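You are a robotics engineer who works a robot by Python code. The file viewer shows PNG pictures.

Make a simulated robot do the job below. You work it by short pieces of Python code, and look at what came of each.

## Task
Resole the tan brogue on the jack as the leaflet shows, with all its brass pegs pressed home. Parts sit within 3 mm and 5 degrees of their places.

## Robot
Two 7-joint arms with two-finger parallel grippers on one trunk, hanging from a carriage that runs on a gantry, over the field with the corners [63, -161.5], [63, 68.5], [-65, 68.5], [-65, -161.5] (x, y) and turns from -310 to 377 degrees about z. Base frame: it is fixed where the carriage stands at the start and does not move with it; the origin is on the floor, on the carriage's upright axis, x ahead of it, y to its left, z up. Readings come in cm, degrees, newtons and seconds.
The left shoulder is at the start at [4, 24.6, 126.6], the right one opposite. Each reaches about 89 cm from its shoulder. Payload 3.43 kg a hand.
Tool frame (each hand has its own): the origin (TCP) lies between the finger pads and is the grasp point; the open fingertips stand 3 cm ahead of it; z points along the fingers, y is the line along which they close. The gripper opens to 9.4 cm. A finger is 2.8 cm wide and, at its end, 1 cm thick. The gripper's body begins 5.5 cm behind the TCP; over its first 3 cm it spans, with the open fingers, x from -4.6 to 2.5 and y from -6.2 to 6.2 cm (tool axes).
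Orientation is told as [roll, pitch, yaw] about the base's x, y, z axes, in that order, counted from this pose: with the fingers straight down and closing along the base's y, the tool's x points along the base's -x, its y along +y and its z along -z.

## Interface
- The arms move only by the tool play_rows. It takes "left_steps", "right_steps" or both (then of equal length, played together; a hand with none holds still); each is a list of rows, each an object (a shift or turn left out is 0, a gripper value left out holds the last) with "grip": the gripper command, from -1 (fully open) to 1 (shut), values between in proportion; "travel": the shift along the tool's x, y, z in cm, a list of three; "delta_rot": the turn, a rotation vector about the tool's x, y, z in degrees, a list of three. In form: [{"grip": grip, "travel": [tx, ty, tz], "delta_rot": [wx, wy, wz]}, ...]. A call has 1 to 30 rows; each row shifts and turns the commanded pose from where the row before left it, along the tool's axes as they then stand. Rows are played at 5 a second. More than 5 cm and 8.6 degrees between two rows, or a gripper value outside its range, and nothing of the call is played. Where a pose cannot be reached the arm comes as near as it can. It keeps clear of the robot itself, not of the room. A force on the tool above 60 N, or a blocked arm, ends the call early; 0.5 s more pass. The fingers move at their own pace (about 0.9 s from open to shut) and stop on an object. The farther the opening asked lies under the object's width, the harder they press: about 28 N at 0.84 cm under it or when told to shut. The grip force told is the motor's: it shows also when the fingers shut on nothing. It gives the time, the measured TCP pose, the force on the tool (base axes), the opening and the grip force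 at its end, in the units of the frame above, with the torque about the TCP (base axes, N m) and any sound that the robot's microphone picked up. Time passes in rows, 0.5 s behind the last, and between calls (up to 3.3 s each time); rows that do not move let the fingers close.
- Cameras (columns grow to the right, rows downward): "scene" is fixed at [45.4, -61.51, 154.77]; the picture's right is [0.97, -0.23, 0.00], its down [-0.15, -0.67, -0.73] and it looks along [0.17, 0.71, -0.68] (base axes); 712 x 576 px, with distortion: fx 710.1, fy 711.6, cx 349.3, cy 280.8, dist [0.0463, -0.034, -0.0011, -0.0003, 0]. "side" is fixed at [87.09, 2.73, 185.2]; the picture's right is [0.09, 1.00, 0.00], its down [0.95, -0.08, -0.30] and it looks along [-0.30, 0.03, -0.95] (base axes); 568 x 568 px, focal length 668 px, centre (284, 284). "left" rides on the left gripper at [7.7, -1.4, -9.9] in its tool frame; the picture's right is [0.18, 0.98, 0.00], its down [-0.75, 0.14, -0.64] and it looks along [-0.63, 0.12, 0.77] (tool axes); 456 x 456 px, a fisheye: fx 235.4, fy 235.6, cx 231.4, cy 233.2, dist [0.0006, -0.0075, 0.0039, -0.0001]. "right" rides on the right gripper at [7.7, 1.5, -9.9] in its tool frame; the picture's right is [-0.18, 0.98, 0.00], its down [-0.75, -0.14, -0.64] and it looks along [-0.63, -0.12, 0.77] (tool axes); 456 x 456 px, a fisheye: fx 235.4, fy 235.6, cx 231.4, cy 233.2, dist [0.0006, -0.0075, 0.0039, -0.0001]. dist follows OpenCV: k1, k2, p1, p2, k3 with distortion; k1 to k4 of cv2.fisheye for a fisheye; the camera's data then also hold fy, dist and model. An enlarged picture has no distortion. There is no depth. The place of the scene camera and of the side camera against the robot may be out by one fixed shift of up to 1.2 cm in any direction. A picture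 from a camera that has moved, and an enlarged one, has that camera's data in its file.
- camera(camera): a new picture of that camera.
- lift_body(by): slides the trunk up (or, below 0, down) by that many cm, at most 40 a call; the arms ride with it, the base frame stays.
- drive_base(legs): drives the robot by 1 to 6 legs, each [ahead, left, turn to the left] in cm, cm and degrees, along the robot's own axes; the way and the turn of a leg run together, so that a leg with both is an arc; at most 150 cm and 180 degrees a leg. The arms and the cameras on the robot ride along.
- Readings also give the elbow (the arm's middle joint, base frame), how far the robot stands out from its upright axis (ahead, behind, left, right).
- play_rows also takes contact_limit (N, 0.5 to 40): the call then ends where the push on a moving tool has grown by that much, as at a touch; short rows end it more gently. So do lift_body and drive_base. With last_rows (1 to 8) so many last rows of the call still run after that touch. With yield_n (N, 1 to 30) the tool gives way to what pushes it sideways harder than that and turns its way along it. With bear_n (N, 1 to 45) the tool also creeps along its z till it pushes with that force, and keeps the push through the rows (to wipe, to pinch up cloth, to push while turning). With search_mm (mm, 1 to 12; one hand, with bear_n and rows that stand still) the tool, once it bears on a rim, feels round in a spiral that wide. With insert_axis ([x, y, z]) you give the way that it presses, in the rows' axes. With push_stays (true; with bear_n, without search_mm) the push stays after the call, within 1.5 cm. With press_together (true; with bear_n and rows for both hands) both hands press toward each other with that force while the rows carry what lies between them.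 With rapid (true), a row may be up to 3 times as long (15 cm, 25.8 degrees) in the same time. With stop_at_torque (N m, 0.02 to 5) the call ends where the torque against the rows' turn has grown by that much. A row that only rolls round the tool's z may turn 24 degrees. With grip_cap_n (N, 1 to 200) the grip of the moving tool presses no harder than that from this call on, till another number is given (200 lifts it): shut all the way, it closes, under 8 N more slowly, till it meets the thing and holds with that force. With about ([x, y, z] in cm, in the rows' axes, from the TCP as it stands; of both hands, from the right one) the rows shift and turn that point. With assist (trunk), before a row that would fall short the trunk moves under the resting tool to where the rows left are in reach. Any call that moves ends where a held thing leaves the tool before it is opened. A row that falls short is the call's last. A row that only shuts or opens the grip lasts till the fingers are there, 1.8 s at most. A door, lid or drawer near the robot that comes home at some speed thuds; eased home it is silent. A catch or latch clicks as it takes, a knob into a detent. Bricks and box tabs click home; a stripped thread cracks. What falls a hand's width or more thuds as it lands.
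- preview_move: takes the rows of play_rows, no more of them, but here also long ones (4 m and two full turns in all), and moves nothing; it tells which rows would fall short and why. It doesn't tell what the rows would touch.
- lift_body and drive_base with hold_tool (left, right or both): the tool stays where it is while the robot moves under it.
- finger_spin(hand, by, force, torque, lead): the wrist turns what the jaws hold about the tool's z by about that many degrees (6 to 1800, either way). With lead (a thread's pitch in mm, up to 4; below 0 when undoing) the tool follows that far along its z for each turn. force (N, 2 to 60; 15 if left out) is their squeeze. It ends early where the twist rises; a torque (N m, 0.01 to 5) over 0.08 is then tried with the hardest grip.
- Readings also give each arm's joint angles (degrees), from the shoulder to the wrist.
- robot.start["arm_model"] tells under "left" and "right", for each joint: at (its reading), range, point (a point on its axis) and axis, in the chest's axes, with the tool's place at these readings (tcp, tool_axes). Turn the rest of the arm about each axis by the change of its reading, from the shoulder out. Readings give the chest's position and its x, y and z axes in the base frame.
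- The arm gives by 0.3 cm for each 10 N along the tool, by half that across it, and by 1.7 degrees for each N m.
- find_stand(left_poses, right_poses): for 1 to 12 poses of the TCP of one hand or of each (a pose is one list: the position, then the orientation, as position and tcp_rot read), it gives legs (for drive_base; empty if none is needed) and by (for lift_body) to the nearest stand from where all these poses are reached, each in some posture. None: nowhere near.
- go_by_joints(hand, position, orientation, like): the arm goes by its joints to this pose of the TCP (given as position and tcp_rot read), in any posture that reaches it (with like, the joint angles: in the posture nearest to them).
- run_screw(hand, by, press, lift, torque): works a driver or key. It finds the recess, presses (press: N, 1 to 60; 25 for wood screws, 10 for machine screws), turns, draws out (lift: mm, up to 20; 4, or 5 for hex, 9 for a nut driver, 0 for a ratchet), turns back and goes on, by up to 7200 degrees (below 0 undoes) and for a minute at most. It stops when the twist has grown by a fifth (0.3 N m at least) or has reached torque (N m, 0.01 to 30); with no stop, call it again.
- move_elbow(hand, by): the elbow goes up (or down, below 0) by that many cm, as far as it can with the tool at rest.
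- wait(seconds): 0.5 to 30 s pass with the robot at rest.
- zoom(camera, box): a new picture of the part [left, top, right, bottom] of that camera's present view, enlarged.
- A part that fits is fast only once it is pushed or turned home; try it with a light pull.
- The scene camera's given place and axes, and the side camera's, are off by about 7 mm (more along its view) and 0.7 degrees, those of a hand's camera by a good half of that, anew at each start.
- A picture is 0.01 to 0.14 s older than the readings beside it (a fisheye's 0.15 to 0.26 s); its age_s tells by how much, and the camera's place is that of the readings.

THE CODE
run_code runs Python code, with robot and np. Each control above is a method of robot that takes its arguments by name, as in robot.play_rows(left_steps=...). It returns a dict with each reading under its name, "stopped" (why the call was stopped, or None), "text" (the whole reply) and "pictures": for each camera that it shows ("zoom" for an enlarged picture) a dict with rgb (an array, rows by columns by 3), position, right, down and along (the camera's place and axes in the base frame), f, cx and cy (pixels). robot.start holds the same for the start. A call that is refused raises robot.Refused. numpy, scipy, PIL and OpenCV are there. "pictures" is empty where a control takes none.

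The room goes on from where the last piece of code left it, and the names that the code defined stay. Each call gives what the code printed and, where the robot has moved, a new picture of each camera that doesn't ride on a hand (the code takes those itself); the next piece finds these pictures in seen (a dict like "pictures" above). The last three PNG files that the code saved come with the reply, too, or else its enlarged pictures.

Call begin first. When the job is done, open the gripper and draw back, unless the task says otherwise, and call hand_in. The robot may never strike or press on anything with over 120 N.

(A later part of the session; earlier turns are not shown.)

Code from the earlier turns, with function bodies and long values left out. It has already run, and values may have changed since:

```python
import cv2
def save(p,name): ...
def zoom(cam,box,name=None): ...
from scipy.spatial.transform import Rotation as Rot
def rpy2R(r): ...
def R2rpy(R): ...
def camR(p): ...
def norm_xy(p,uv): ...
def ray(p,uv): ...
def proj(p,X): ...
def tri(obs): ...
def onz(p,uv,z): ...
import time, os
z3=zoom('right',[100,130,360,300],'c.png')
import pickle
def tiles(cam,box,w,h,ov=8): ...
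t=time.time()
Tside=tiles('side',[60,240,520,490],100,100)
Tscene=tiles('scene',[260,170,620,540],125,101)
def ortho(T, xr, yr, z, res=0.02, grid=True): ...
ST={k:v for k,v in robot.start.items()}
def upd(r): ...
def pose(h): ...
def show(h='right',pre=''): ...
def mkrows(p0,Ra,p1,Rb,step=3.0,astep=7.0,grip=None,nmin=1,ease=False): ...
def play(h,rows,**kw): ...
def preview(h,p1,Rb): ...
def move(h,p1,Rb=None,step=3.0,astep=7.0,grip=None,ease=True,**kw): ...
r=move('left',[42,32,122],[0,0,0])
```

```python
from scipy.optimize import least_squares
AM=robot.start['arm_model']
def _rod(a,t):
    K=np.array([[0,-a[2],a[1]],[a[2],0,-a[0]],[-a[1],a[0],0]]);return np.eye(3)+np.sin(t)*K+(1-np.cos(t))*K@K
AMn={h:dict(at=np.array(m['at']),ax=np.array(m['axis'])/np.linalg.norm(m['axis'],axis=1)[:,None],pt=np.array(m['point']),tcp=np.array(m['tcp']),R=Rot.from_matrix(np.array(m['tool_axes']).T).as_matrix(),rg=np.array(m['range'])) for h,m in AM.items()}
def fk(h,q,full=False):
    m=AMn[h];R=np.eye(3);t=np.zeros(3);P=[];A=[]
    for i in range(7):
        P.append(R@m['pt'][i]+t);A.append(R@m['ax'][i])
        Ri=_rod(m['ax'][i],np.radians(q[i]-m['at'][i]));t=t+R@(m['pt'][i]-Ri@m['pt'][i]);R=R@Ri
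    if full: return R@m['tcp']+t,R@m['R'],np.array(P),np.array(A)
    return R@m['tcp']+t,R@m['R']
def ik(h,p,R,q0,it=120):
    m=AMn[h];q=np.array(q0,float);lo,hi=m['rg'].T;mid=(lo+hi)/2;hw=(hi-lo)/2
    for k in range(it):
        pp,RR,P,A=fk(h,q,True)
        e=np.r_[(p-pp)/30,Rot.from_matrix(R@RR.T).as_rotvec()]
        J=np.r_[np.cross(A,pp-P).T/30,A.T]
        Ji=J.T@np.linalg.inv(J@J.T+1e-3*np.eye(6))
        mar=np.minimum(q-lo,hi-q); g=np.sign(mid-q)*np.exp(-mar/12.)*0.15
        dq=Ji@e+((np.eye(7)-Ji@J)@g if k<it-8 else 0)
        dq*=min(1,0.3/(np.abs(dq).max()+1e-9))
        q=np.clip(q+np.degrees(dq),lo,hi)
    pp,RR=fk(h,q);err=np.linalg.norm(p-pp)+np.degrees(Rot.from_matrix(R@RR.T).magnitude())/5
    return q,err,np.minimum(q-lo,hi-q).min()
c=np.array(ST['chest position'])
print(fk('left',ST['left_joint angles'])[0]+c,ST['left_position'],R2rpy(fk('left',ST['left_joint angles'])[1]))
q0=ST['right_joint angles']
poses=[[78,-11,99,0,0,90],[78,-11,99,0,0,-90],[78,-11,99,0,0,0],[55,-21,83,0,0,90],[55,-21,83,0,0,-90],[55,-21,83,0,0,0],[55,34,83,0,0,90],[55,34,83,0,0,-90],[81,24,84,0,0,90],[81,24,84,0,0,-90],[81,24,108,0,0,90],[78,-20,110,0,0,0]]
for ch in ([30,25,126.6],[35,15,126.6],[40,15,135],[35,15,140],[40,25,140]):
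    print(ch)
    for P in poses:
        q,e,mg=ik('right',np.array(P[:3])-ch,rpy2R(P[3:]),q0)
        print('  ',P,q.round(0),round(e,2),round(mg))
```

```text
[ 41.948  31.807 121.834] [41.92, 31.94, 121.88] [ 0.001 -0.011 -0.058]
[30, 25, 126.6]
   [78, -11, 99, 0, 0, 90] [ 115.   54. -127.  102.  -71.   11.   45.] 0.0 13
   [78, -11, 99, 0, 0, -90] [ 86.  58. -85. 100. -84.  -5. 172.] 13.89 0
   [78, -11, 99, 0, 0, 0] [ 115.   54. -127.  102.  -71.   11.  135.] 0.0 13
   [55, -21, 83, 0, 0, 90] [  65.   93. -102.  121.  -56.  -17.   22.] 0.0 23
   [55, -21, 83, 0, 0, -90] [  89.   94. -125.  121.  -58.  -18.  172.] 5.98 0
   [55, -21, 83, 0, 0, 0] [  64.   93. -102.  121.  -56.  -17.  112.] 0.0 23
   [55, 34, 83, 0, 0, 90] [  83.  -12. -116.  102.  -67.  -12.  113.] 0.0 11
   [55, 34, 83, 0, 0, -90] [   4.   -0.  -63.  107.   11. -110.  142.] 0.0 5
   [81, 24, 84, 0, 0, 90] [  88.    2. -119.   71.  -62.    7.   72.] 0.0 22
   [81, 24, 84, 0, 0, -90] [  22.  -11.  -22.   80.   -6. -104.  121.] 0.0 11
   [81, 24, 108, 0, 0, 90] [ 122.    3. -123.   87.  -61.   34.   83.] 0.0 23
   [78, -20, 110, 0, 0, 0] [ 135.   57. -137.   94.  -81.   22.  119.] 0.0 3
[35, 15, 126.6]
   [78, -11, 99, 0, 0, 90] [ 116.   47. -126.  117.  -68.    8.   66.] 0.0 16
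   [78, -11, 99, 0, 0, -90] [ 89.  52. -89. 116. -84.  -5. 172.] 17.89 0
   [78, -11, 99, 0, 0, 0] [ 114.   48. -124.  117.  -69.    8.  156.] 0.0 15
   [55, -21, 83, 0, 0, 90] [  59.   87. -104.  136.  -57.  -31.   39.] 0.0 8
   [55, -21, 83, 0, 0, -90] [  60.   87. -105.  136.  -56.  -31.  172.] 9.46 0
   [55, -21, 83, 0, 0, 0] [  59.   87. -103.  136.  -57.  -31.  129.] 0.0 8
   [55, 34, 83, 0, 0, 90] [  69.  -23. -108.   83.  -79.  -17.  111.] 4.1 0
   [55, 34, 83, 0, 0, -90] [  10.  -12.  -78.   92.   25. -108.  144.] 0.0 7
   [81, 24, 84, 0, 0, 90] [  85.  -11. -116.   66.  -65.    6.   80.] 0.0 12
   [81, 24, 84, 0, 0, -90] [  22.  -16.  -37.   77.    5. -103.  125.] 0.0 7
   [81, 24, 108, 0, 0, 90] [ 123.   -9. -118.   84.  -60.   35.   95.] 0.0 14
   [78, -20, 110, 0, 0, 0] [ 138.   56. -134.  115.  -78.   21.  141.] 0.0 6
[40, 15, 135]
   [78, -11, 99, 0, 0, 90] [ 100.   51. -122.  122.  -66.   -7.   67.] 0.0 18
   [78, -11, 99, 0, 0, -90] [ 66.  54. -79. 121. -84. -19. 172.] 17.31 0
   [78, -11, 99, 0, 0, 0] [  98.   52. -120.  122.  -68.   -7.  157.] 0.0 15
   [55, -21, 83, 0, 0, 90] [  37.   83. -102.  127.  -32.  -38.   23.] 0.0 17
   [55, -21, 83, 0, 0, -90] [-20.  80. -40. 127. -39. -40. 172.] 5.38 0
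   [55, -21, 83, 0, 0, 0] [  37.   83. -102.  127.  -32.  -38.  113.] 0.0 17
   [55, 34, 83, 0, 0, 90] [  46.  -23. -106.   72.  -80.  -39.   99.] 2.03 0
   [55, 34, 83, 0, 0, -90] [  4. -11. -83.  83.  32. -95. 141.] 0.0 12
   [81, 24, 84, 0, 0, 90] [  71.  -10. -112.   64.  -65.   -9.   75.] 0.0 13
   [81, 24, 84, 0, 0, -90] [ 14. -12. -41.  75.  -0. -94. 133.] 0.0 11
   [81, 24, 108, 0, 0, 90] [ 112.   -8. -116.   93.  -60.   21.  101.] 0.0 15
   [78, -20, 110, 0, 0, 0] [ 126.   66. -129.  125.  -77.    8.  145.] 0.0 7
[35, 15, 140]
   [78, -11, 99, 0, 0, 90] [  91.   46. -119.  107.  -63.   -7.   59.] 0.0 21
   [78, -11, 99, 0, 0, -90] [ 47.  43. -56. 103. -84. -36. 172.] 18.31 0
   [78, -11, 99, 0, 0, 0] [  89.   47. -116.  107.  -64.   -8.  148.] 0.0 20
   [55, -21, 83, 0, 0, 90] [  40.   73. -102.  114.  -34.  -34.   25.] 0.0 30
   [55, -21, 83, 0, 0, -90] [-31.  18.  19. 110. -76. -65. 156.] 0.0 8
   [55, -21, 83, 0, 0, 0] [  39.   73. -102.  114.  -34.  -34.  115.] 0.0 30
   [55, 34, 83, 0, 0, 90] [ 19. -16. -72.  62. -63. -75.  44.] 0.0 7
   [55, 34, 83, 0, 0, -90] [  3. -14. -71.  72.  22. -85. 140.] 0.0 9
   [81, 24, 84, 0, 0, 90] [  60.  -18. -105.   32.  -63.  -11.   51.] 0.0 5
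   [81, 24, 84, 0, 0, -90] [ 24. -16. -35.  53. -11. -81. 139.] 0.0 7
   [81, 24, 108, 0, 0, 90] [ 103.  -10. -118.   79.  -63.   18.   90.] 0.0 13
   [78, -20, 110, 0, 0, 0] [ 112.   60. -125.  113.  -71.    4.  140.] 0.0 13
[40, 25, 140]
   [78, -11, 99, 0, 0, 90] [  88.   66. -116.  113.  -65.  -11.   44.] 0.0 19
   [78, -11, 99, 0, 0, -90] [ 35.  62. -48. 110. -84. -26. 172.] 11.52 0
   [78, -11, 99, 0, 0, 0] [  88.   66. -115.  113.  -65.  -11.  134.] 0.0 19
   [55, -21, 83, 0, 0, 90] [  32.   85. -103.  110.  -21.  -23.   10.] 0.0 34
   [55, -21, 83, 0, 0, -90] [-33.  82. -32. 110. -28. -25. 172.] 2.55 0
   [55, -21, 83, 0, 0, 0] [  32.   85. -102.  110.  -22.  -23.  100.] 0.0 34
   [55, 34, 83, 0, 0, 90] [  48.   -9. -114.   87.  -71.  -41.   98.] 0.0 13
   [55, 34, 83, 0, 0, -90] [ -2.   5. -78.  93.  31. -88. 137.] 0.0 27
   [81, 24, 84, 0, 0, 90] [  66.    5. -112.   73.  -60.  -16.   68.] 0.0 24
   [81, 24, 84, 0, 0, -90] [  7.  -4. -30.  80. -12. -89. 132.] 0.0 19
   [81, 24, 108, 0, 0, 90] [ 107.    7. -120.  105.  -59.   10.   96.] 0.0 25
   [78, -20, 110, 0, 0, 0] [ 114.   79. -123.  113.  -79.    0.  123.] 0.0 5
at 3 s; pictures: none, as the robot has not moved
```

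```python
r=upd(robot.lift_body(by=7));show();
r=upd(robot.drive_base(legs=[[34,24,0]]));print(r['text'])
```

```text
right [48.04, -20.07, 125.6] [0.1, 0.0, 0.1] F [0.8, -0.2, 0.6] T [0.04, -0.01, -0.01] w 9.39 gf 0.0 stop None
time_s: 6.9
left_position: [75.48, 56.2, 129.04]
left_tcp_rot: [-0.1, 0.0, 0.3]
left_wrist_force: [0.3, -0.2, 0.7]
left_torque: [-0.04, 0.02, 0.03]
left_grip_width: 9.41
left_grasp_force: 0.1
left_joint angles: [155.4, 45.8, -137.8, 112.8, -80.6, 39.4, 141.7]
left_elbow: [49.84, 71.27, 155.43]
right_position: [81.85, 4.36, 125.67]
right_tcp_rot: [0.0, 0.0, 0.2]
right_wrist_force: [0.0, 0.5, -1.0]
right_torque: [-0.02, -0.02, -0.03]
right_grip_width: 9.39
right_grasp_force: 0.1
right_joint angles: [130.8, 33.6, -114.4, 101.4, -83.8, 32.5, 152.3]
right_elbow: [61.32, -16.74, 151.87]
trunk travel left (down, up): [-64.9, 13.2]
robot x, y, heading: [33.55, 24.01, 0.1]
stands out: [53.3, 9.4, 55.9, 48.8]
chest position: [33.8, 23.95, 133.55]
chest axes: [[1.0, 0.0056, 0.0011], [-0.0056, 1.0, 0.0007], [-0.0011, -0.0007, 1.0]]
at 7 s; pictures: scene, side
```

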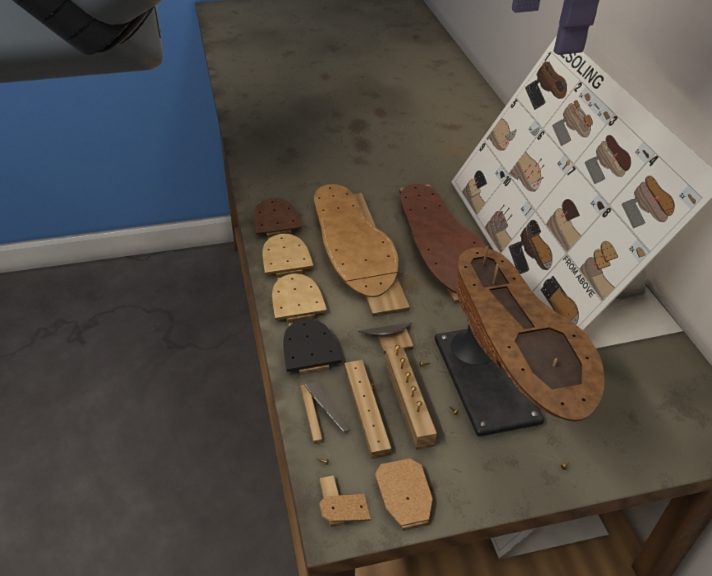

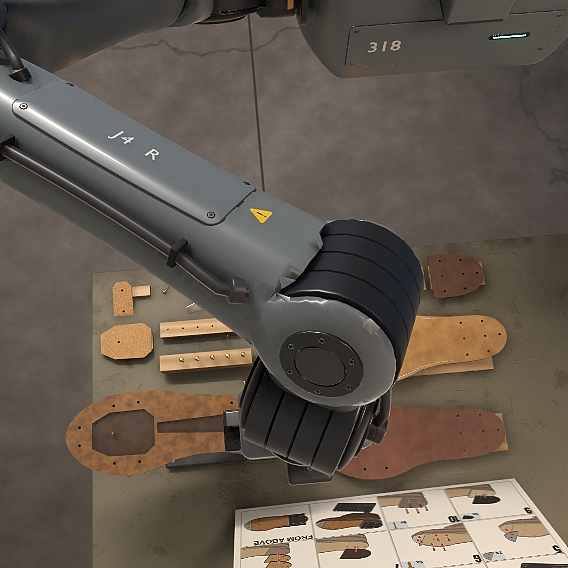

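```python
def handtiles(h='right',boxes=None):
    if boxes is None: boxes=[[x,y,x+140,y+140] for y in (10,135) for x in (35,160,285)]
    return [zoom(h,b) for b in boxes]
def view(h='right',boxes=None):
    r=robot.camera(camera=h);p=r['pictures'][h]
    T=handtiles(h,boxes)
    pp,R=pose(h)
    return dict(h=h,full=p,tiles=T,p=pp,R=R,q=np.array(ST[h+'_joint angles']),chest=np.array(ST['chest position']),cax=np.array(ST['chest axes']))
V=[]
def relcam(v):
    return v['R'].T@(v['full']['position']-v['p']), Rot.from_matrix(v['R'].T@camR(v['full'])).as_rotvec(degrees=True)
for P in [[72,12,108,0,0,10],[68,22,98,0,0,45],[68,24,97,0,0,100],[64,4,100,0,10,90]]:
    r=move('right',P[:3],P[3:]);show()
    v=view();V.append(v);print(relcam(v), fk('right',v['q'])[0]@v['cax']+v['chest']-v['p'])
save(np.hstack([v['full']['rgb'] for v in V]),'a.png')
save(np.vstack([np.hstack([t['rgb'] for t in V[1]['tiles'][i:i+3]]) for i in (0,3)]),'b.png')
```

```text
right [71.91, 11.55, 107.95] [-0.2, -0.1, 9.8] F [-1.2, 0.5, -0.1] T [-0.01, -0.03, 0.01] w 9.39 gf 0.0 stop None
(array([ 7.583,  1.614, -9.779]), array([-28.916, -34.903,  95.897])) [-0.084  0.075 -0.06 ]
 right [67.9, 22.18, 98.14] [0.0, 0.0, 45.2] F [-0.2, -0.4, -0.3] T [0.0, -0.02, -0.04] w 9.39 gf 0.1 stop None
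(array([ 7.561,  1.497, -9.9  ]), array([-28.903, -34.932,  96.088])) [0.098 0.099 0.053]
 right [67.99, 23.87, 96.77] [0.2, -0.2, 100.2] F [-1.3, -0.4, 0.2] T [0.0, 0.0, 0.01] w 9.39 gf 0.1 stop None
(array([ 7.499,  1.421, -9.941]), array([-29.016, -35.023,  96.007])) [ 0.019  0.063 -0.007]
 right [63.98, 4.23, 99.92] [0.1, 9.8, 89.8] F [0.9, 0.2, -0.5] T [-0.04, 0.03, 0.0] w 9.39 gf 0.1 stop None
(array([  7.543,   1.398, -10.091]), array([-29.055, -34.93 ,  96.007])) [ 0.037 -0.027  0.015]
at 19 s; pictures: scene, side, a.png, b.png
```

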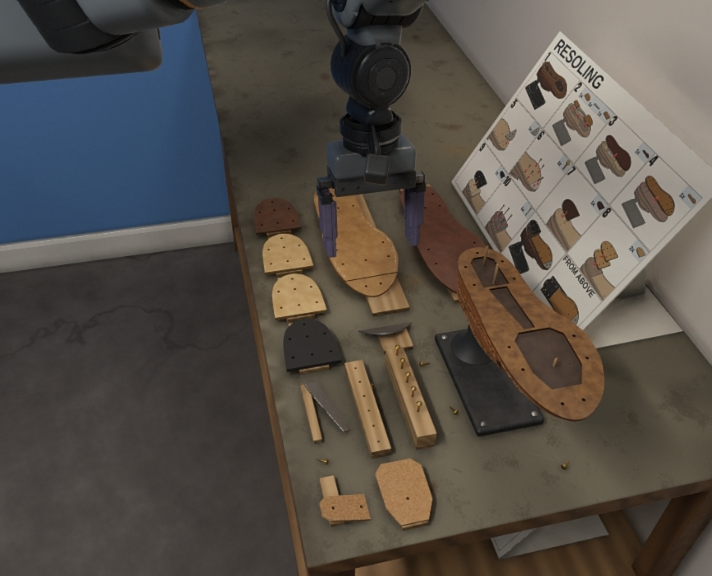

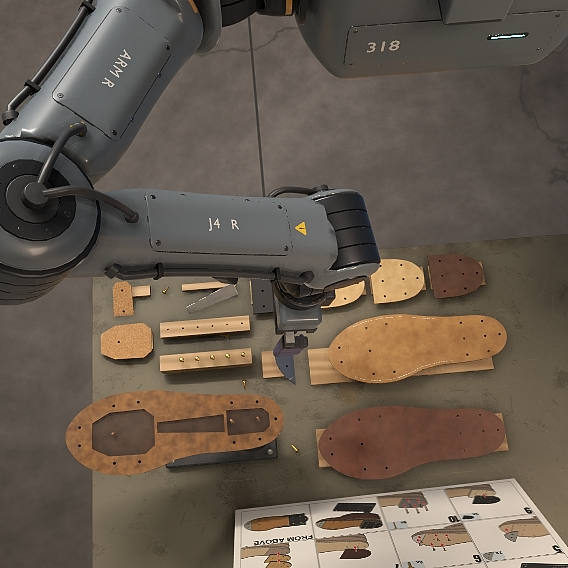

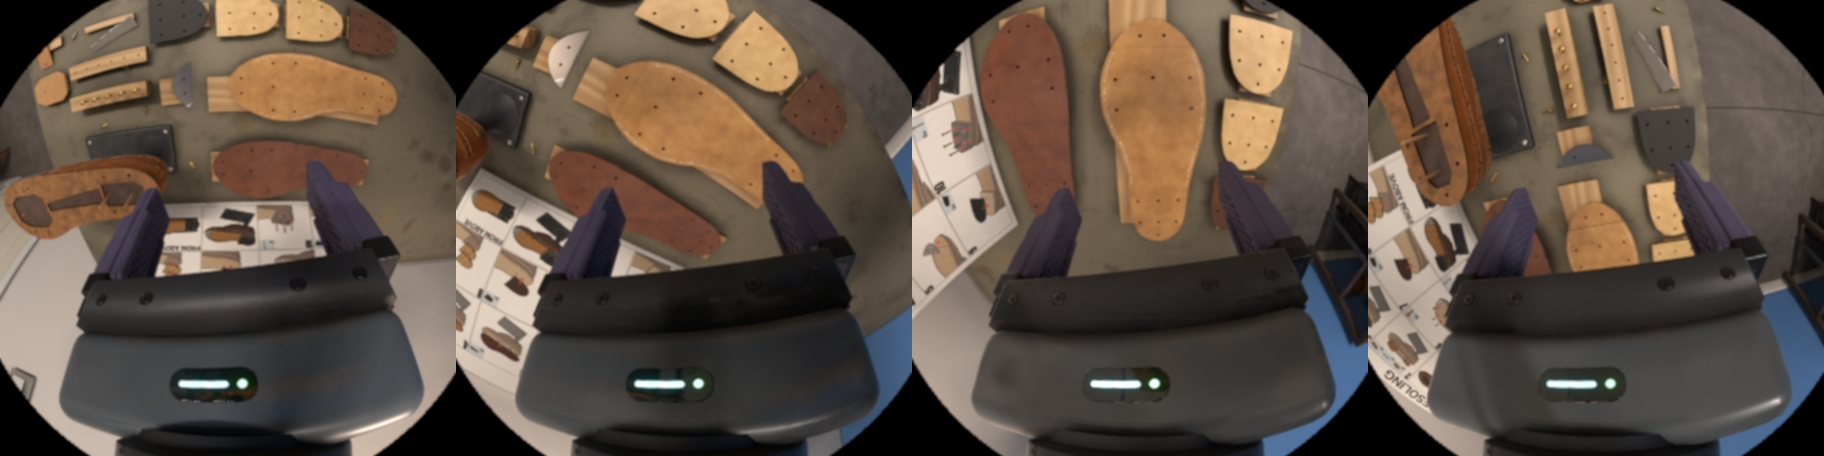

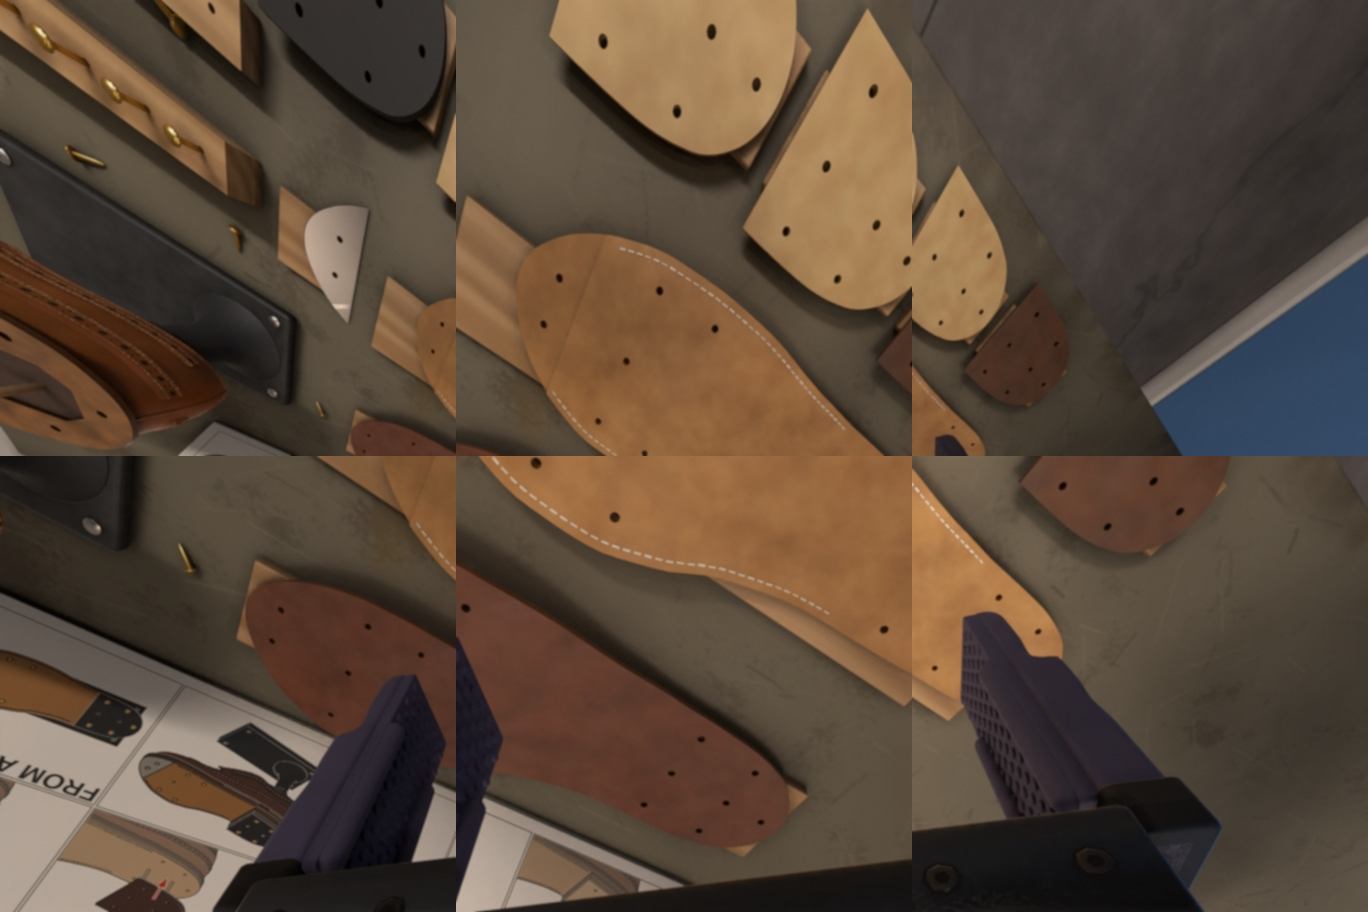

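```python
for P in [[60,8,95,0,0,130],[58,-10,97,0,0,90],[60,-16,99,0,0,20],[66,-14,108,0,0,10],[80,-12,108,0,0,5],[80,-2,106,0,-10,40],[78,0,106,0,0,95],[78,-12,107,0,0,90],[77,-10,107,0,0,160],[77,-18,106,10,0,200]]:
    if P[0]==66: move('right',[60,-16,108])
    r=move('right',P[:3],P[3:]);show()
    if r['stopped']:break
    v=view();V.append(v);print(relcam(v), fk('right',v['q'])[0]@v['cax']+v['chest']-v['p'],v['q'])
save(np.vstack([np.hstack([v['full']['rgb'][:300] for v in V[i:i+4]]) for i in (4,8,10)]),'a.png')
```

```text
right [59.92, 8.06, 95.17] [0.1, 0.4, 130.1] F [-1.0, -0.7, -0.1] T [0.01, -0.02, 0.01] w 9.39 gf 0.0 stop None
(array([ 7.839,  1.409, -9.893]), array([-28.968, -34.948,  96.097])) [-0.014 -0.143  0.109] [  96.8   31.  -126.1  137.9  -63.1  -19.3   60.8]
 right [57.93, -10.06, 96.92] [0.1, -0.1, 90.1] F [-0.7, 0.3, 0.5] T [0.02, 0.02, -0.02] w 9.39 gf 0.1 stop None
(array([  7.76 ,   1.451, -10.021]), array([-28.878, -34.953,  96.105])) [-0.142  0.014  0.058] [  98.2   82.9 -124.6  141.9  -72.1  -19.8   55.7]
 right [60.2, -16.03, 99.03] [0.0, 0.0, 20.0] F [0.6, -0.2, 0.3] T [0.02, -0.03, 0.0] w 9.39 gf 0.0 stop None
(array([ 7.543,  1.585, -9.95 ]), array([-28.833, -34.967,  96.062])) [ 0.014  0.106 -0.042] [  98.    92.  -115.7  135.4  -77.6  -12.8  112.4]
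 right [66.03, -14.04, 108.08] [0.1, 0.1, 10.0] F [0.3, -0.4, -0.6] T [-0.02, 0.02, 0.02] w 9.39 gf 0.0 stop None
(array([ 7.78 ,  1.488, -9.894]), array([-29.025, -34.815,  96.05 ])) [-0.029 -0.065  0.039] [-22.1 112.1  13.1 134.4 -68.4   7.5 132.9]
 right [79.83, -12.09, 107.81] [0.1, 0.0, 5.3] F [0.6, 0.1, -0.5] T [-0.03, -0.01, 0.02] w 9.39 gf 0.0 stop None
(array([ 7.527,  1.589, -9.937]), array([-28.891, -35.   ,  96.138])) [ 0.051 -0.121  0.15 ] [-45.8 133.1  27.7 109.3 -55.7  18.6 137.1]
 right [80.38, -1.81, 106.26] [-0.3, -10.1, 39.7] F [-0.2, 0.3, -0.5] T [-0.02, 0.03, -0.01] w 9.39 gf 0.0 stop None
(array([ 7.691,  1.331, -9.798]), array([-28.901, -34.954,  96.035])) [-0.031 -0.148  0.021] [-49.8 138.5  32.  117.4 -43.2   8.8 117.7]
 right [77.91, -0.1, 105.95] [-0.3, -0.3, 94.8] F [0.4, 0.2, -0.3] T [-0.02, 0.01, 0.02] w 9.39 gf 0.1 stop None
(array([ 7.667,  1.359, -9.948]), array([-28.93 , -34.731,  95.948])) [-0.044 -0.071 -0.142] [-53.6 144.1  37.7 116.8 -51.9  13.6  67.5]
 right [78.25, -11.85, 106.9] [0.3, 0.0, 90.3] F [0.4, 0.2, -0.2] T [0.03, -0.02, 0.02] w 9.39 gf 0.1 stop None
(array([ 7.623,  1.432, -9.983]), array([-28.986, -34.827,  95.902])) [-0.175 -0.035 -0.034] [-45.7 131.4  27.4 112.6 -56.   16.2  53.1]
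 right [76.85, -10.21, 107.1] [0.2, 0.1, 159.9] F [-0.5, 0.4, 0.1] T [0.02, 0.04, 0.0] w 9.39 gf 0.0 stop None
(array([ 7.634,  1.294, -9.972]), array([-29.188, -34.706,  95.989])) [-0.11   0.063 -0.015] [-42.8 134.3  24.3 117.1 -52.3  15.6 -11.5]
 right [77.13, -17.78, 105.94] [9.9, -0.3, -159.8] F [1.0, -0.4, -0.3] T [-0.02, 0.01, 0.03] w 9.39 gf 0.1 stop None
(array([ 7.703,  1.483, -9.994]), array([-28.939, -34.878,  95.939])) [-0.147 -0.061  0.155] [-40.  133.6  15.2 115.2 -52.7   7.8 -58.1]
at 47 s; pictures: scene, side, a.png
```

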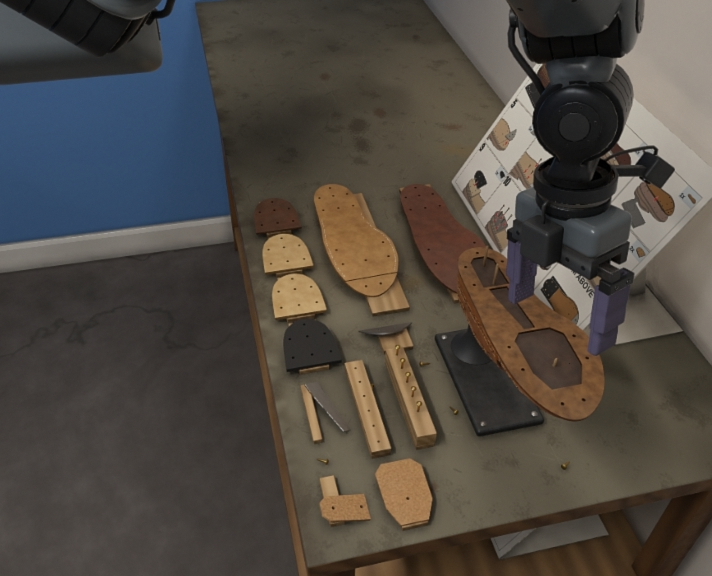

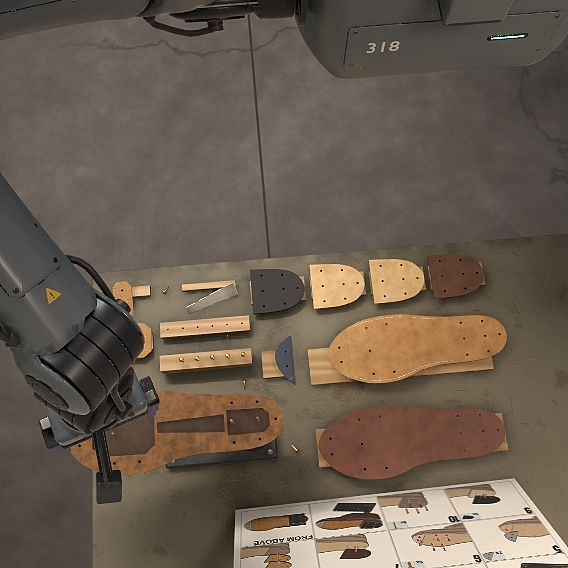

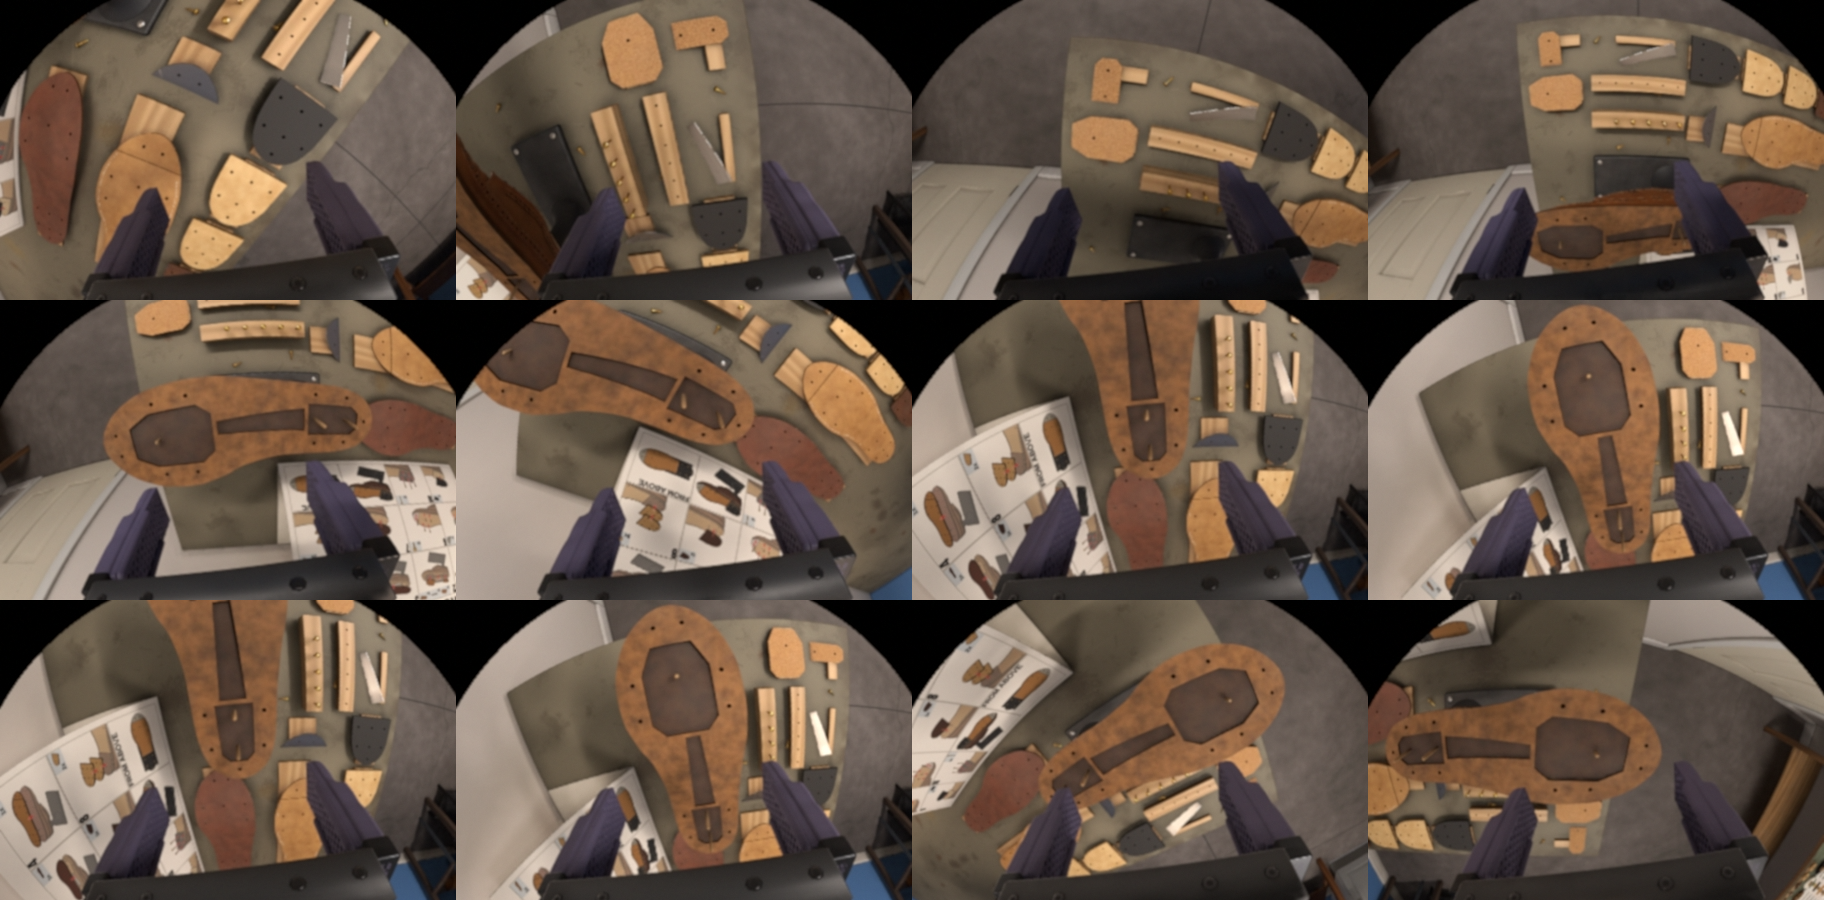

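```python
pickle.dump(V,open('V.pkl','wb'))
side0=Tside[0]
def fromA(u,v,z):
    P=np.array([48+0.05*v,-28+0.05*u,80.3]);o=side0['position'];return o+(P-o)*(z-o[2])/(P[2]-o[2])
def fromB(u,v,z):
    P=np.array([70+0.025*v,-28+0.025*u,95.]);o=side0['position'];return o+(P-o)*(z-o[2])/(P[2]-o[2])
H0={}
def addH(n,L,f,zs):
    for i,(u,v) in enumerate(L): H0[f'{n}{i}']=f(u,v,zs[i] if hasattr(zs,'__len__') else zs)
addH('hc',[(141,108),(144,180)],fromA,80.3);addH('fc',[(127,280)],fromA,80.3)
addH('bl',[(286,253),(334,253),(381,253),(429,253),(477,253),(524,253)],fromA,80.8)
addH('bk',[(600,97),(669,100),(600,149),(669,149),(715,149),(600,202),(669,199)],fromA,80.4)
addH('ta',[(798,98),(867,101),(798,150),(867,150),(913,150),(798,203),(867,200)],fromA,80.4)
addH('tb',[(996,98),(1065,101),(996,150),(1065,150),(1112,150),(996,203),(1065,200)],fromA,80.4)
addH('dk',[(1195,98),(1264,101),(1195,150),(1264,150),(1311,150),(1195,203),(1264,200)],fromA,80.4)
addH('os',[(829,360),(831,407),(923,305),(989,298),(925,378),(928,453),(994,452),(1229,313),(1299,313),(1231,366),(1300,363),(1346,361),(1233,418),(1302,412)],fromA,[81.5]*2+[82.3]*5+[80.3]*7)
addH('ms',[(771,640),(771,687),(865,591),(931,587),(865,665),(865,739),(931,741),(1171,606),(1241,609),(1171,659),(1241,659),(1288,659),(1171,712),(1241,709)],fromA,[81.5]*2+[82.3]*5+[80.3]*7)
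addH('tp',[(657,358),(657,404)],fromA,80.3)
addH('sh',[(177,267),(177,361),(359,168),(490,160),(359,466),(490,470),(989,206),(1125,213),(989,415),(1125,409),(1217,311)],fromB,[96]*2+[96.6]*4+[94.6]*5)
def patch(T,X,half=0.9,res=0.012,cam=None,ex=np.array([1.,0,0]),ey=np.array([0,1.,0])):
    # cam=(pos,R) override ; returns image, tile
    n=int(half/res);g=np.arange(-n,n+1)*res
    best=None
    for p in T:
        o,R=cam if cam is not None else (p['position'],camR(p))
        c=(X-o)@R
        if c[2]<=0: continue
        uv=c[:2]/c[2]*p['f']+[p['cx'],p['cy']];Hh,W=p['rgb'].shape[:2]
        m=min(uv[0],W-1-uv[0],uv[1],Hh-1-uv[1])/(p['f']/c[2])
        if m>0.25:
            sc=min(m,half*1.2)*1000+p['f']/100
            if best is None or sc>best[0]: best=(sc,p,o,R)
    if best is None: return None
    _,p,o,R=best
    P=X+g[:,None,None]*ex+g[None,:,None]*ey
    c=(P-o)@R;uv=(c[...,:2]/c[...,2:]*p['f']+[p['cx'],p['cy']]).astype(np.float32)
    im=cv2.remap(p['rgb'],uv[...,0],uv[...,1],cv2.INTER_LINEAR,borderMode=cv2.BORDER_REPLICATE)
    return im,g,o,R,p
def findhole(T,X,cam=None,half=0.9,rad=0.17,maxoff=None,res=0.012):
    r=patch(T,X,half,res,cam)
    if r is None: return None
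    im,g,o,R,p=r
    d=X-o;d/=np.linalg.norm(d)
    if -d[2]<0.35: return None
    G=np.log(im[...,0].astype(np.float32)*0.6+im[...,1]*0.4+6).astype(np.float32)
    k=int((rad+0.16)/res);yy,xx=np.mgrid[-k:k+1,-k:k+1]*res;rr=np.hypot(xx,yy)
    K=(rr<rad*0.85)/(rr<rad*0.85).sum()-((rr>rad+0.05)&(rr<rad+0.15))/((rr>rad+0.05)&(rr<rad+0.15)).sum()
    Sx=-cv2.filter2D(G,-1,K.astype(np.float32),borderType=cv2.BORDER_REPLICATE)
    mo=maxoff if maxoff else half-rad-0.16
    Sx[np.hypot(g[:,None],g[None,:])>mo]=-9
    i,j=np.unravel_index(Sx.argmax(),Sx.shape);s=Sx[i,j]
    if s<0.22: return None
    # edge fit
    L=(im[...,0].astype(np.float32)*0.6+im[...,1]*0.4).astype(np.float32);cx,cy=float(i),float(j)
    th=np.linspace(0,2*np.pi,36,endpoint=False);rs=np.arange(0.04,rad+0.14,res/2)
    for it in range(2):
        ii=(cx+np.outer(np.cos(th),rs)/res).astype(np.float32);jj=(cy+np.outer(np.sin(th),rs)/res).astype(np.float32)
        Pr=cv2.remap(L,jj,ii,cv2.INTER_LINEAR,borderMode=cv2.BORDER_REPLICATE)
        outv=Pr[:,rs>rad+0.08].mean(1);inv=Pr[:,(rs>rad*0.35)&(rs<rad*0.6)].mean(1)
        if outv.std()/outv.mean()>0.2: return None
        E=[]
        for a in range(36):
            if outv[a]-inv[a]<0.12*outv[a]: continue
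            t=(outv[a]+inv[a])/2;w=np.where(Pr[a]<t)[0]
            if len(w)==0 or w[-1]>=len(rs)-1: continue
            b=w[-1];re=rs[b]+(t-Pr[a,b])/(Pr[a,b+1]-Pr[a,b])*res/2
            E.append([cx*res+re*np.cos(th[a]),cy*res+re*np.sin(th[a])])
        if len(E)<24: return None
        E=np.array(E);A=np.c_[2*E,np.ones(len(E))];sol=np.linalg.lstsq(A,(E**2).sum(1),rcond=None)[0]
        cx,cy=sol[:2]/res;rf=np.sqrt(sol[2]+sol[:2]@sol[:2]);rms=np.std(np.linalg.norm(E-sol[:2],axis=1))
    if rms>0.018 or abs(rf-rad)>0.07: return None
    Xp=X+np.array([g[0]+cx*res,g[0]+cy*res,0]);c=(Xp-o)@R
    return dict(n=c[:2]/c[2],X=Xp,r=rf,rms=rms,s=s,f=p['f'])
Views=[dict(tiles=Tside,name='side'),dict(tiles=Tscene,name='scene')]+V
def detect(Hs,cams=None,maxoff=None,half=1.2):
    obs=[]
    for vi,v in enumerate(Views):
        for k,X in Hs.items():
            d=findhole(v['tiles'],X,None if cams is None else cams[vi],half=half,maxoff=maxoff,rad=0.15 if k[:2] in('bl','tp') else 0.18)
            if d: obs.append((vi,k,d))
    return obs
t=time.time();obs=detect(H0);print(len(obs),time.time()-t)
for vi in range(len(Views)):
    o=[d['X']-H0[k] for v,k,d in obs if v==vi];print(vi,len(o),np.median(o,0) if o else None,np.std(o,0) if o else None)
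```

```text
697 4.289785623550415
0 76 [-0.009 -0.013  0.   ] [0.015 0.017 0.   ]
1 51 [-0.585  0.316  0.   ] [0.183 0.258 0.   ]
2 69 [-0.468 -0.27   0.   ] [0.114 0.128 0.   ]
3 46 [-0.433 -0.525  0.   ] [0.182 0.119 0.   ]
4 33 [-0.351 -0.722  0.   ] [0.13  0.095 0.   ]
5 33 [-0.351 -0.641  0.   ] [0.094 0.137 0.   ]
6 34 [ 0.043 -0.76   0.   ] [0.091 0.123 0.   ]
7 20 [-0.127 -0.667  0.   ] [0.086 0.18  0.   ]
8 39 [0.182 0.25  0.   ] [0.261 0.407 0.   ]
9 57 [-0.629  0.062  0.   ] [0.128 0.291 0.   ]
10 42 [-0.3    0.029  0.   ] [0.137 0.271 0.   ]
11 61 [-0.548 -0.345  0.   ] [0.145 0.165 0.   ]
12 28 [-0.531 -0.609  0.   ] [0.143 0.102 0.   ]
13 25 [-0.485 -0.455  0.   ] [0.263 0.139 0.   ]
14 39 [-0.314 -0.807  0.   ] [0.166 0.109 0.   ]
15 44 [-0.115 -0.393  0.   ] [0.195 0.158 0.   ]
at 47 s; pictures: none, as the robot has not moved
```

```python
from scipy.sparse import lil_matrix
def rv(R): return Rot.from_matrix(R).as_rotvec()
def Rv(v): return Rot.from_rotvec(v).as_matrix()
rel=[relcam(v) for v in V]
NOM={'right':(np.mean([r[0] for r in rel],0),Rv(np.radians(np.mean([r[1] for r in rel],0))))}
print(NOM['right'][0],np.std([r[0] for r in rel],0),np.std([r[1] for r in rel],0))
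def toolest(v):
    # fuse three readings of the tool pose
    t,Rn=NOM[v['h']];Rc=camR(v['full'])@Rn.T
    pf,Rf=fk(v['h'],v['q']);u,s,vt=np.linalg.svd(v['cax'].T);C=u@vt
    Rf=C@Rf;pf=C@pf+v['chest']
    Rm=Rot.from_matrix([v['R'],Rc,Rf]).mean().as_matrix()
    pc=v['full']['position']-Rm@t
    return (v['p']+pc+0.7*pf)/2.7,Rm,(v['p'],pc,pf)
for v in V: 
    p,R,l=toolest(v);v['pe']=p;v['Re']=R
print(np.std([[l-toolest(v)[0] for l in toolest(v)[2]] for v in V],0))
def BA(obs,Hs,cams,he,fitf=False):
    keys=[k for k in Hs if sum(1 for o in obs if o[1]==k)>=2];ki={k:i for i,k in enumerate(keys)}
    ob=[o for o in obs if o[1] in ki];nv=len(cams)
    vi=np.array([o[0] for o in ob]);pi=np.array([ki[o[1]] for o in ob]);N=np.array([o[2]['n'] for o in ob])
    sig=np.array([ (0.012/100 if o[0]<2 else 0.5/800) for o in ob])
    x0=np.r_[np.concatenate([np.r_[c[0],rv(c[1])] for c in cams]),he[0],rv(he[1]),np.concatenate([Hs[k] for k in keys]),np.zeros(3)]
    def un(x): return x[:6*nv].reshape(nv,6),x[6*nv:6*nv+6],x[6*nv+6:-3].reshape(-1,3),x[-3:]
    def f(x):
        C,h,P,fs=un(x);Rs=Rot.from_rotvec(C[:,3:]).as_matrix()
        c=np.einsum('ni,nij->nj',P[pi]-C[vi,:3],Rs[vi])
        r=((c[:,:2]/c[:,2:]*(1+fs[np.minimum(vi,2)])[:,None]-N)/sig[:,None]/(1+(N**2).sum(1))[:,None]**0.75).ravel()
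        pr=[];Rh=Rv(h[3:])
        for i in range(2,nv):
            Rt=Rs[i]@Rh.T;pt=C[i,:3]-Rt@h[:3]
            pr+=[(pt-Views[i]['pe'])/0.05,np.degrees(rv(Rt@Views[i]['Re'].T))/0.06]
        return np.r_[r,np.concatenate(pr),fs/(0.01 if fitf else 1e-6)]
    Sp=lil_matrix((2*len(ob)+6*(nv-2)+3,len(x0)),dtype=int)
    for n in range(len(ob)):
        Sp[2*n:2*n+2,6*vi[n]:6*vi[n]+6]=1;Sp[2*n:2*n+2,6*nv+6+3*pi[n]:6*nv+9+3*pi[n]]=1;Sp[2*n:2*n+2,len(x0)-3+min(vi[n],2)]=1
    for i in range(2,nv):
        a=2*len(ob)+6*(i-2);Sp[a:a+6,6*i:6*i+6]=1;Sp[a:a+6,6*nv:6*nv+6]=1
    for j in range(3): Sp[-3+j,-3+j]=1
    from scipy.optimize._numdiff import approx_derivative,group_columns
    gr=group_columns(Sp);x=x0.copy()
    for it in range(25):
        r=f(x);J=approx_derivative(f,x,sparsity=(Sp,gr),method='2-point').toarray()
        w=1/np.sqrt(1+(r/2.5)**2) if it>2 else np.ones(len(r)); w[2*len(ob):]=1
        Jw=J*w[:,None];dx=np.linalg.solve(Jw.T@Jw+1e-6*np.eye(len(x)),-Jw.T@(r*w));x+=dx
        if it>5 and np.abs(dx).max()<1e-4:break
    C,h,P,fs=un(x);r=f(x);cov=np.linalg.inv(Jw.T@Jw)
    e=np.linalg.norm(r[:2*len(ob)].reshape(-1,2),axis=1)
    print('it',it,'med err side/scene/hand',[np.median(e[m]).round(2) for m in (vi==0,vi==1,vi>1)],'n>4:',(e>4).sum(),'prior rms',r[2*len(ob):-3].reshape(-1,6).std(0),'fs',fs,'he sd',np.sqrt(np.diag(cov))[6*nv:6*nv+3])
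    return [(c[:3].copy(),Rv(c[3:])) for c in C],(h[:3].copy(),Rv(h[3:])),{k:P[ki[k]].copy() for k in keys},[(o,ee) for o,ee in zip(ob,e)]
cams=[(v['tiles'][0]['position'],camR(v['tiles'][0])) for v in Views]
cams,he,H1,E=BA(obs,H0,cams,NOM['right'])
obs=detect(H1,cams,maxoff=0.12,half=0.6);print(len(obs))
cams,he,H1,E=BA(obs,H1,cams,he)
print(he[0],np.degrees(rv(NOM['right'][1].T@he[1])))
for i in (0,1): print(cams[i][0]-Views[i]['tiles'][0]['position'],np.degrees(rv(cams[i][1]@camR(Views[i]['tiles'][0]).T)))
_=BA(obs,H1,cams,he,True);print(_[1][0])
for k,X in H1.items(): print(k,X,np.median([o[2]['r'] for o in obs if o[1]==k]).round(3),sum(o[1]==k for o in obs))
```

```text
[ 7.64   1.454 -9.936] [0.101 0.093 0.079] [0.087 0.092 0.074]
[[0.034 0.055 0.038]
 [0.044 0.055 0.051]
 [0.06  0.049 0.061]]
it 6 med err side/scene/hand [np.float64(0.18), np.float64(0.27), np.float64(0.28)] n>4: 2 prior rms [1.39  1.483 0.924 1.099 0.592 4.475] fs [ 0.  0. -0.] he sd [0.019 0.02  0.191]
776
it 6 med err side/scene/hand [np.float64(0.17), np.float64(0.23), np.float64(0.25)] n>4: 0 prior rms [1.411 1.5   0.932 1.137 0.674 4.59 ] fs [0. 0. 0.] he sd [0.018 0.019 0.191]
[  7.478   1.347 -10.17 ] [-0.31  -0.143 -0.129]
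[-0.158 -0.254 -0.244] [-0.1    0.069  0.153]
[-0.436  0.115 -0.673] [ 0.081 -0.815 -0.176]
it 6 med err side/scene/hand [np.float64(0.18), np.float64(0.22), np.float64(0.26)] n>4: 0 prior rms [1.407 1.507 0.952 1.126 0.69  4.539] fs [0.002 0.002 0.   ] he sd [0.019 0.019 0.191]
[  7.481   1.348 -10.167]
hc0 [ 53.582 -21.219  81.425] 0.172 8
hc1 [ 56.85  -21.242  80.462] 0.172 10
fc0 [ 62.069 -21.887  81.337] 0.169 11
bl0 [ 60.757 -13.991  81.541] 0.14 11
bl1 [ 60.753 -11.641  81.543] 0.139 10
bl2 [60.749 -9.291 81.546] 0.139 11
bl3 [60.744 -6.94  81.545] 0.138 11
bl4 [60.74  -4.59  81.545] 0.139 13
bl5 [60.737 -2.241 81.547] 0.138 15
bk0 [52.992  1.453 81.456] 0.166 12
bk1 [53.137  4.853 81.46 ] 0.167 12
bk2 [55.593  1.46  81.453] 0.168 12
bk3 [55.587  4.859 81.454] 0.168 12
bk4 [55.584  7.156 81.456] 0.167 15
bk5 [58.194  1.465 81.453] 0.168 15
bk6 [58.039  4.864 81.453] 0.168 14
ta0 [52.981 11.252 81.363] 0.169 10
ta1 [53.123 14.653 81.359] 0.171 9
ta2 [55.578 11.257 81.355] 0.169 12
ta3 [55.571 14.659 81.351] 0.172 13
ta4 [55.567 16.959 81.351] 0.17 12
ta5 [58.178 11.263 81.355] 0.167 15
ta6 [58.022 14.663 81.354] 0.169 13
tb0 [52.962 21.052 81.365] 0.171 8
tb1 [53.108 24.448 81.367] 0.17 8
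tb2 [55.561 21.057 81.359] 0.172 10
tb3 [55.556 24.455 81.363] 0.172 8
tb4 [55.553 26.752 81.365] 0.17 8
tb5 [58.161 21.064 81.357] 0.17 10
tb6 [58.003 24.461 81.358] 0.171 8
dk0 [52.945 30.839 81.329] 0.176 6
dk1 [53.089 34.237 81.413] 0.177 6
dk2 [55.543 30.845 81.325] 0.176 7
dk3 [55.54  34.244 81.414] 0.18 6
dk4 [55.531 36.549 81.461] 0.177 5
dk5 [58.143 30.854 81.323] 0.172 6
dk6 [57.987 34.253 81.406] 0.173 6
os0 [65.98  12.807 81.557] 0.172 13
os1 [68.278 12.89  81.555] 0.174 14
os2 [63.468 17.274 82.553] 0.173 11
os3 [63.154 20.455 82.764] 0.173 10
os4 [67.066 17.401 82.557] 0.172 14
os5 [70.715 17.531 82.557] 0.17 14
os6 [70.7   20.725 82.766] 0.169 13
os7 [63.573 32.569 81.358] 0.18 7
os8 [63.601 35.971 81.459] 0.178 6
os9 [66.17  32.656 81.366] 0.176 7
os10 [66.051 36.053 81.461] 0.181 4
os11 [65.968 38.354 81.524] 0.184 5
os12 [68.768 32.748 81.369] 0.174 8
os13 [68.497 36.14  81.464] 0.177 7
ms0 [79.796  9.945 81.608] 0.17 9
ms1 [82.096  9.947 81.602] 0.169 10
ms2 [77.438 14.502 82.409] 0.171 12
ms3 [77.232 17.694 82.615] 0.171 14
ms4 [81.035 14.508 82.407] 0.168 11
ms5 [84.685 14.514 82.403] 0.17 11
ms6 [84.781 17.706 82.615] 0.172 11
ms7 [78.058 29.776 81.222] 0.172 12
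ms8 [78.205 33.18  81.314] 0.175 10
ms9 [80.66  29.787 81.214] 0.173 12
ms10 [80.653 33.184 81.314] 0.176 10
ms11 [80.649 35.482 81.38 ] 0.177 9
ms12 [83.261 29.791 81.209] 0.175 11
ms13 [83.103 33.188 81.312] 0.175 11
tp0 [65.773  4.332 80.896] 0.145 6
tp1 [68.072  4.345 80.904] 0.146 6
sh0 [ 76.69  -23.508  96.571] 0.17 6
sh1 [ 78.991 -23.504  96.573] 0.168 7
sh2 [ 74.33  -18.914  97.132] 0.172 9
sh3 [ 74.123 -15.713  97.171] 0.172 9
sh4 [ 81.581 -18.898  97.129] 0.171 9
sh5 [ 81.675 -15.696  97.168] 0.172 10
sh6 [74.95  -3.708 95.138] 0.167 11
sh7 [75.092 -0.31  95.06 ] 0.168 10
sh8 [80.15  -3.699 95.138] 0.169 12
sh9 [79.994 -0.3   95.06 ] 0.168 9
sh10 [77.538  1.996 95.006] 0.172 8
at 47 s; pictures: none, as the robot has not moved
```

```python
for i in range(2,len(Views)):
    Rt=cams[i][1]@he[1].T;pt=cams[i][0]-Rt@he[0];v=Views[i]
    print(i,pt,R2rpy(Rt),'res',pt-v['pe'],np.degrees(rv(Rt@v['Re'].T)),v['q'])
```

```text
2 [ 71.956  11.663 107.85 ] [-0.272  0.014  9.918] res [ 0.061  0.031 -0.024] [-0.024  0.053  0.031] [ 115.7   28.5 -117.7  124.3  -65.7   10.5  172.9]
3 [67.864 22.211 98.054] [ 0.014  0.033 45.16 ] res [-0.071 -0.027 -0.087] [-0.023  0.037 -0.026] [ 103.     6.7 -120.9  115.2  -58.1   -0.1  150. ]
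4 [67.922 23.968 96.789] [  0.103  -0.224 100.19 ] res [-0.08   0.025  0.016] [-0.01  -0.042  0.02 ] [ 106.6    0.2 -126.8  112.8  -50.     2.4   98.1]
5 [ 64.025   4.235 100.015] [ 0.075  9.742 89.95 ] res [ 0.016 -0.037  0.04 ] [ 0.02  -0.022  0.113] [ 109.6   28.8 -129.2  136.1  -66.8   -6.   100.6]
6 [59.901  8.016 95.195] [  0.075   0.462 130.012] res [-0.077  0.039  0.013] [-0.009 -0.079 -0.019] [  96.8   31.  -126.1  137.9  -63.1  -19.3   60.8]
7 [57.994 -9.93  96.992] [ 0.025 -0.105 90.435] res [0.097 0.172 0.027] [ 0.033 -0.044  0.35 ] [  98.2   82.9 -124.6  141.9  -72.1  -19.8   55.7]
8 [ 60.183 -15.921  98.971] [-0.076  0.014 20.697] res [-0.038  0.029 -0.054] [-0.011 -0.006  0.718] [  98.    92.  -115.7  135.4  -77.6  -12.8  112.4]
9 [ 66.082 -13.952 108.078] [0.062 0.132 9.948] res [0.115 0.102 0.004] [-0.039  0.009 -0.057] [-22.1 112.1  13.1 134.4 -68.4   7.5 132.9]
10 [ 79.762 -12.148 107.926] [0.073 0.031 5.23 ] res [-0.118 -0.076  0.076] [-0.008  0.036  0.008] [-45.8 133.1  27.7 109.3 -55.7  18.6 137.1]
11 [ 80.339  -2.012 106.181] [ -0.129 -10.147  39.456] res [-0.055 -0.119 -0.03 ] [ 0.202  0.064 -0.206] [-49.8 138.5  32.  117.4 -43.2   8.8 117.7]
12 [ 77.988  -0.142 105.865] [-0.247 -0.184 94.821] res [ 0.059 -0.012 -0.049] [-0.048  0.017 -0.052] [-53.6 144.1  37.7 116.8 -51.9  13.6  67.5]
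13 [ 78.232 -11.916 106.98 ] [ 0.287  0.015 90.365] res [ 0.025 -0.062  0.073] [ 0.016 -0.037 -0.005] [-45.7 131.4  27.4 112.6 -56.   16.2  53.1]
14 [ 76.892 -10.123 107.14 ] [  0.29    0.074 159.565] res [0.057 0.025 0.032] [ 0.04   0.017 -0.407] [-42.8 134.3  24.3 117.1 -52.3  15.6 -11.5]
15 [ 77.127 -17.885 105.965] [  10.013   -0.293 -160.196] res [ 0.009 -0.09  -0.037] [-0.126 -0.03  -0.44 ] [-40.  133.6  15.2 115.2 -52.7   7.8 -58.1]
at 47 s; pictures: none, as the robot has not moved
```

```python
for i in (7,8,11,14,15):
    Rt=cams[i][1]@he[1].T; Views[i]['Re']=Rt   # lagging pictures: drop their orientation prior
cams,he,H1,E=BA(obs,H1,cams,he);print(he[0],np.degrees(rv(NOM['right'][1].T@he[1])))
def setcam(T,cam):
    out=[]
    for p in T:
        q=dict(p);q['position']=np.array(cam[0]);q['right'],q['down'],q['along']=cam[1].T.copy();out.append(q)
    return out
CT=[setcam(v['tiles'],c) for v,c in zip(Views,cams)]
print(H1['sh6'],H1['bk2'])
save(np.vstack([ortho(CT[0],[50,66],[-26,0],81.3,0.02),]),'a.png')
save(ortho(CT[1],[50,66],[-26,0],81.3,0.02),'b.png')
save(ortho(CT[7],[50,66],[-26,0],81.3,0.02),'c.png')
```

```text
it 6 med err side/scene/hand [np.float64(0.15), np.float64(0.13), np.float64(0.21)] n>4: 0 prior rms [1.429 1.45  0.929 0.463 0.411 0.744] fs [-0.  0.  0.] he sd [0.018 0.019 0.191]
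[  7.473   1.351 -10.192] [-0.299 -0.151 -0.154]
[74.948 -3.706 95.161] [55.595  1.458 81.473]
at 47 s; pictures: a.png, b.png, c.png
```

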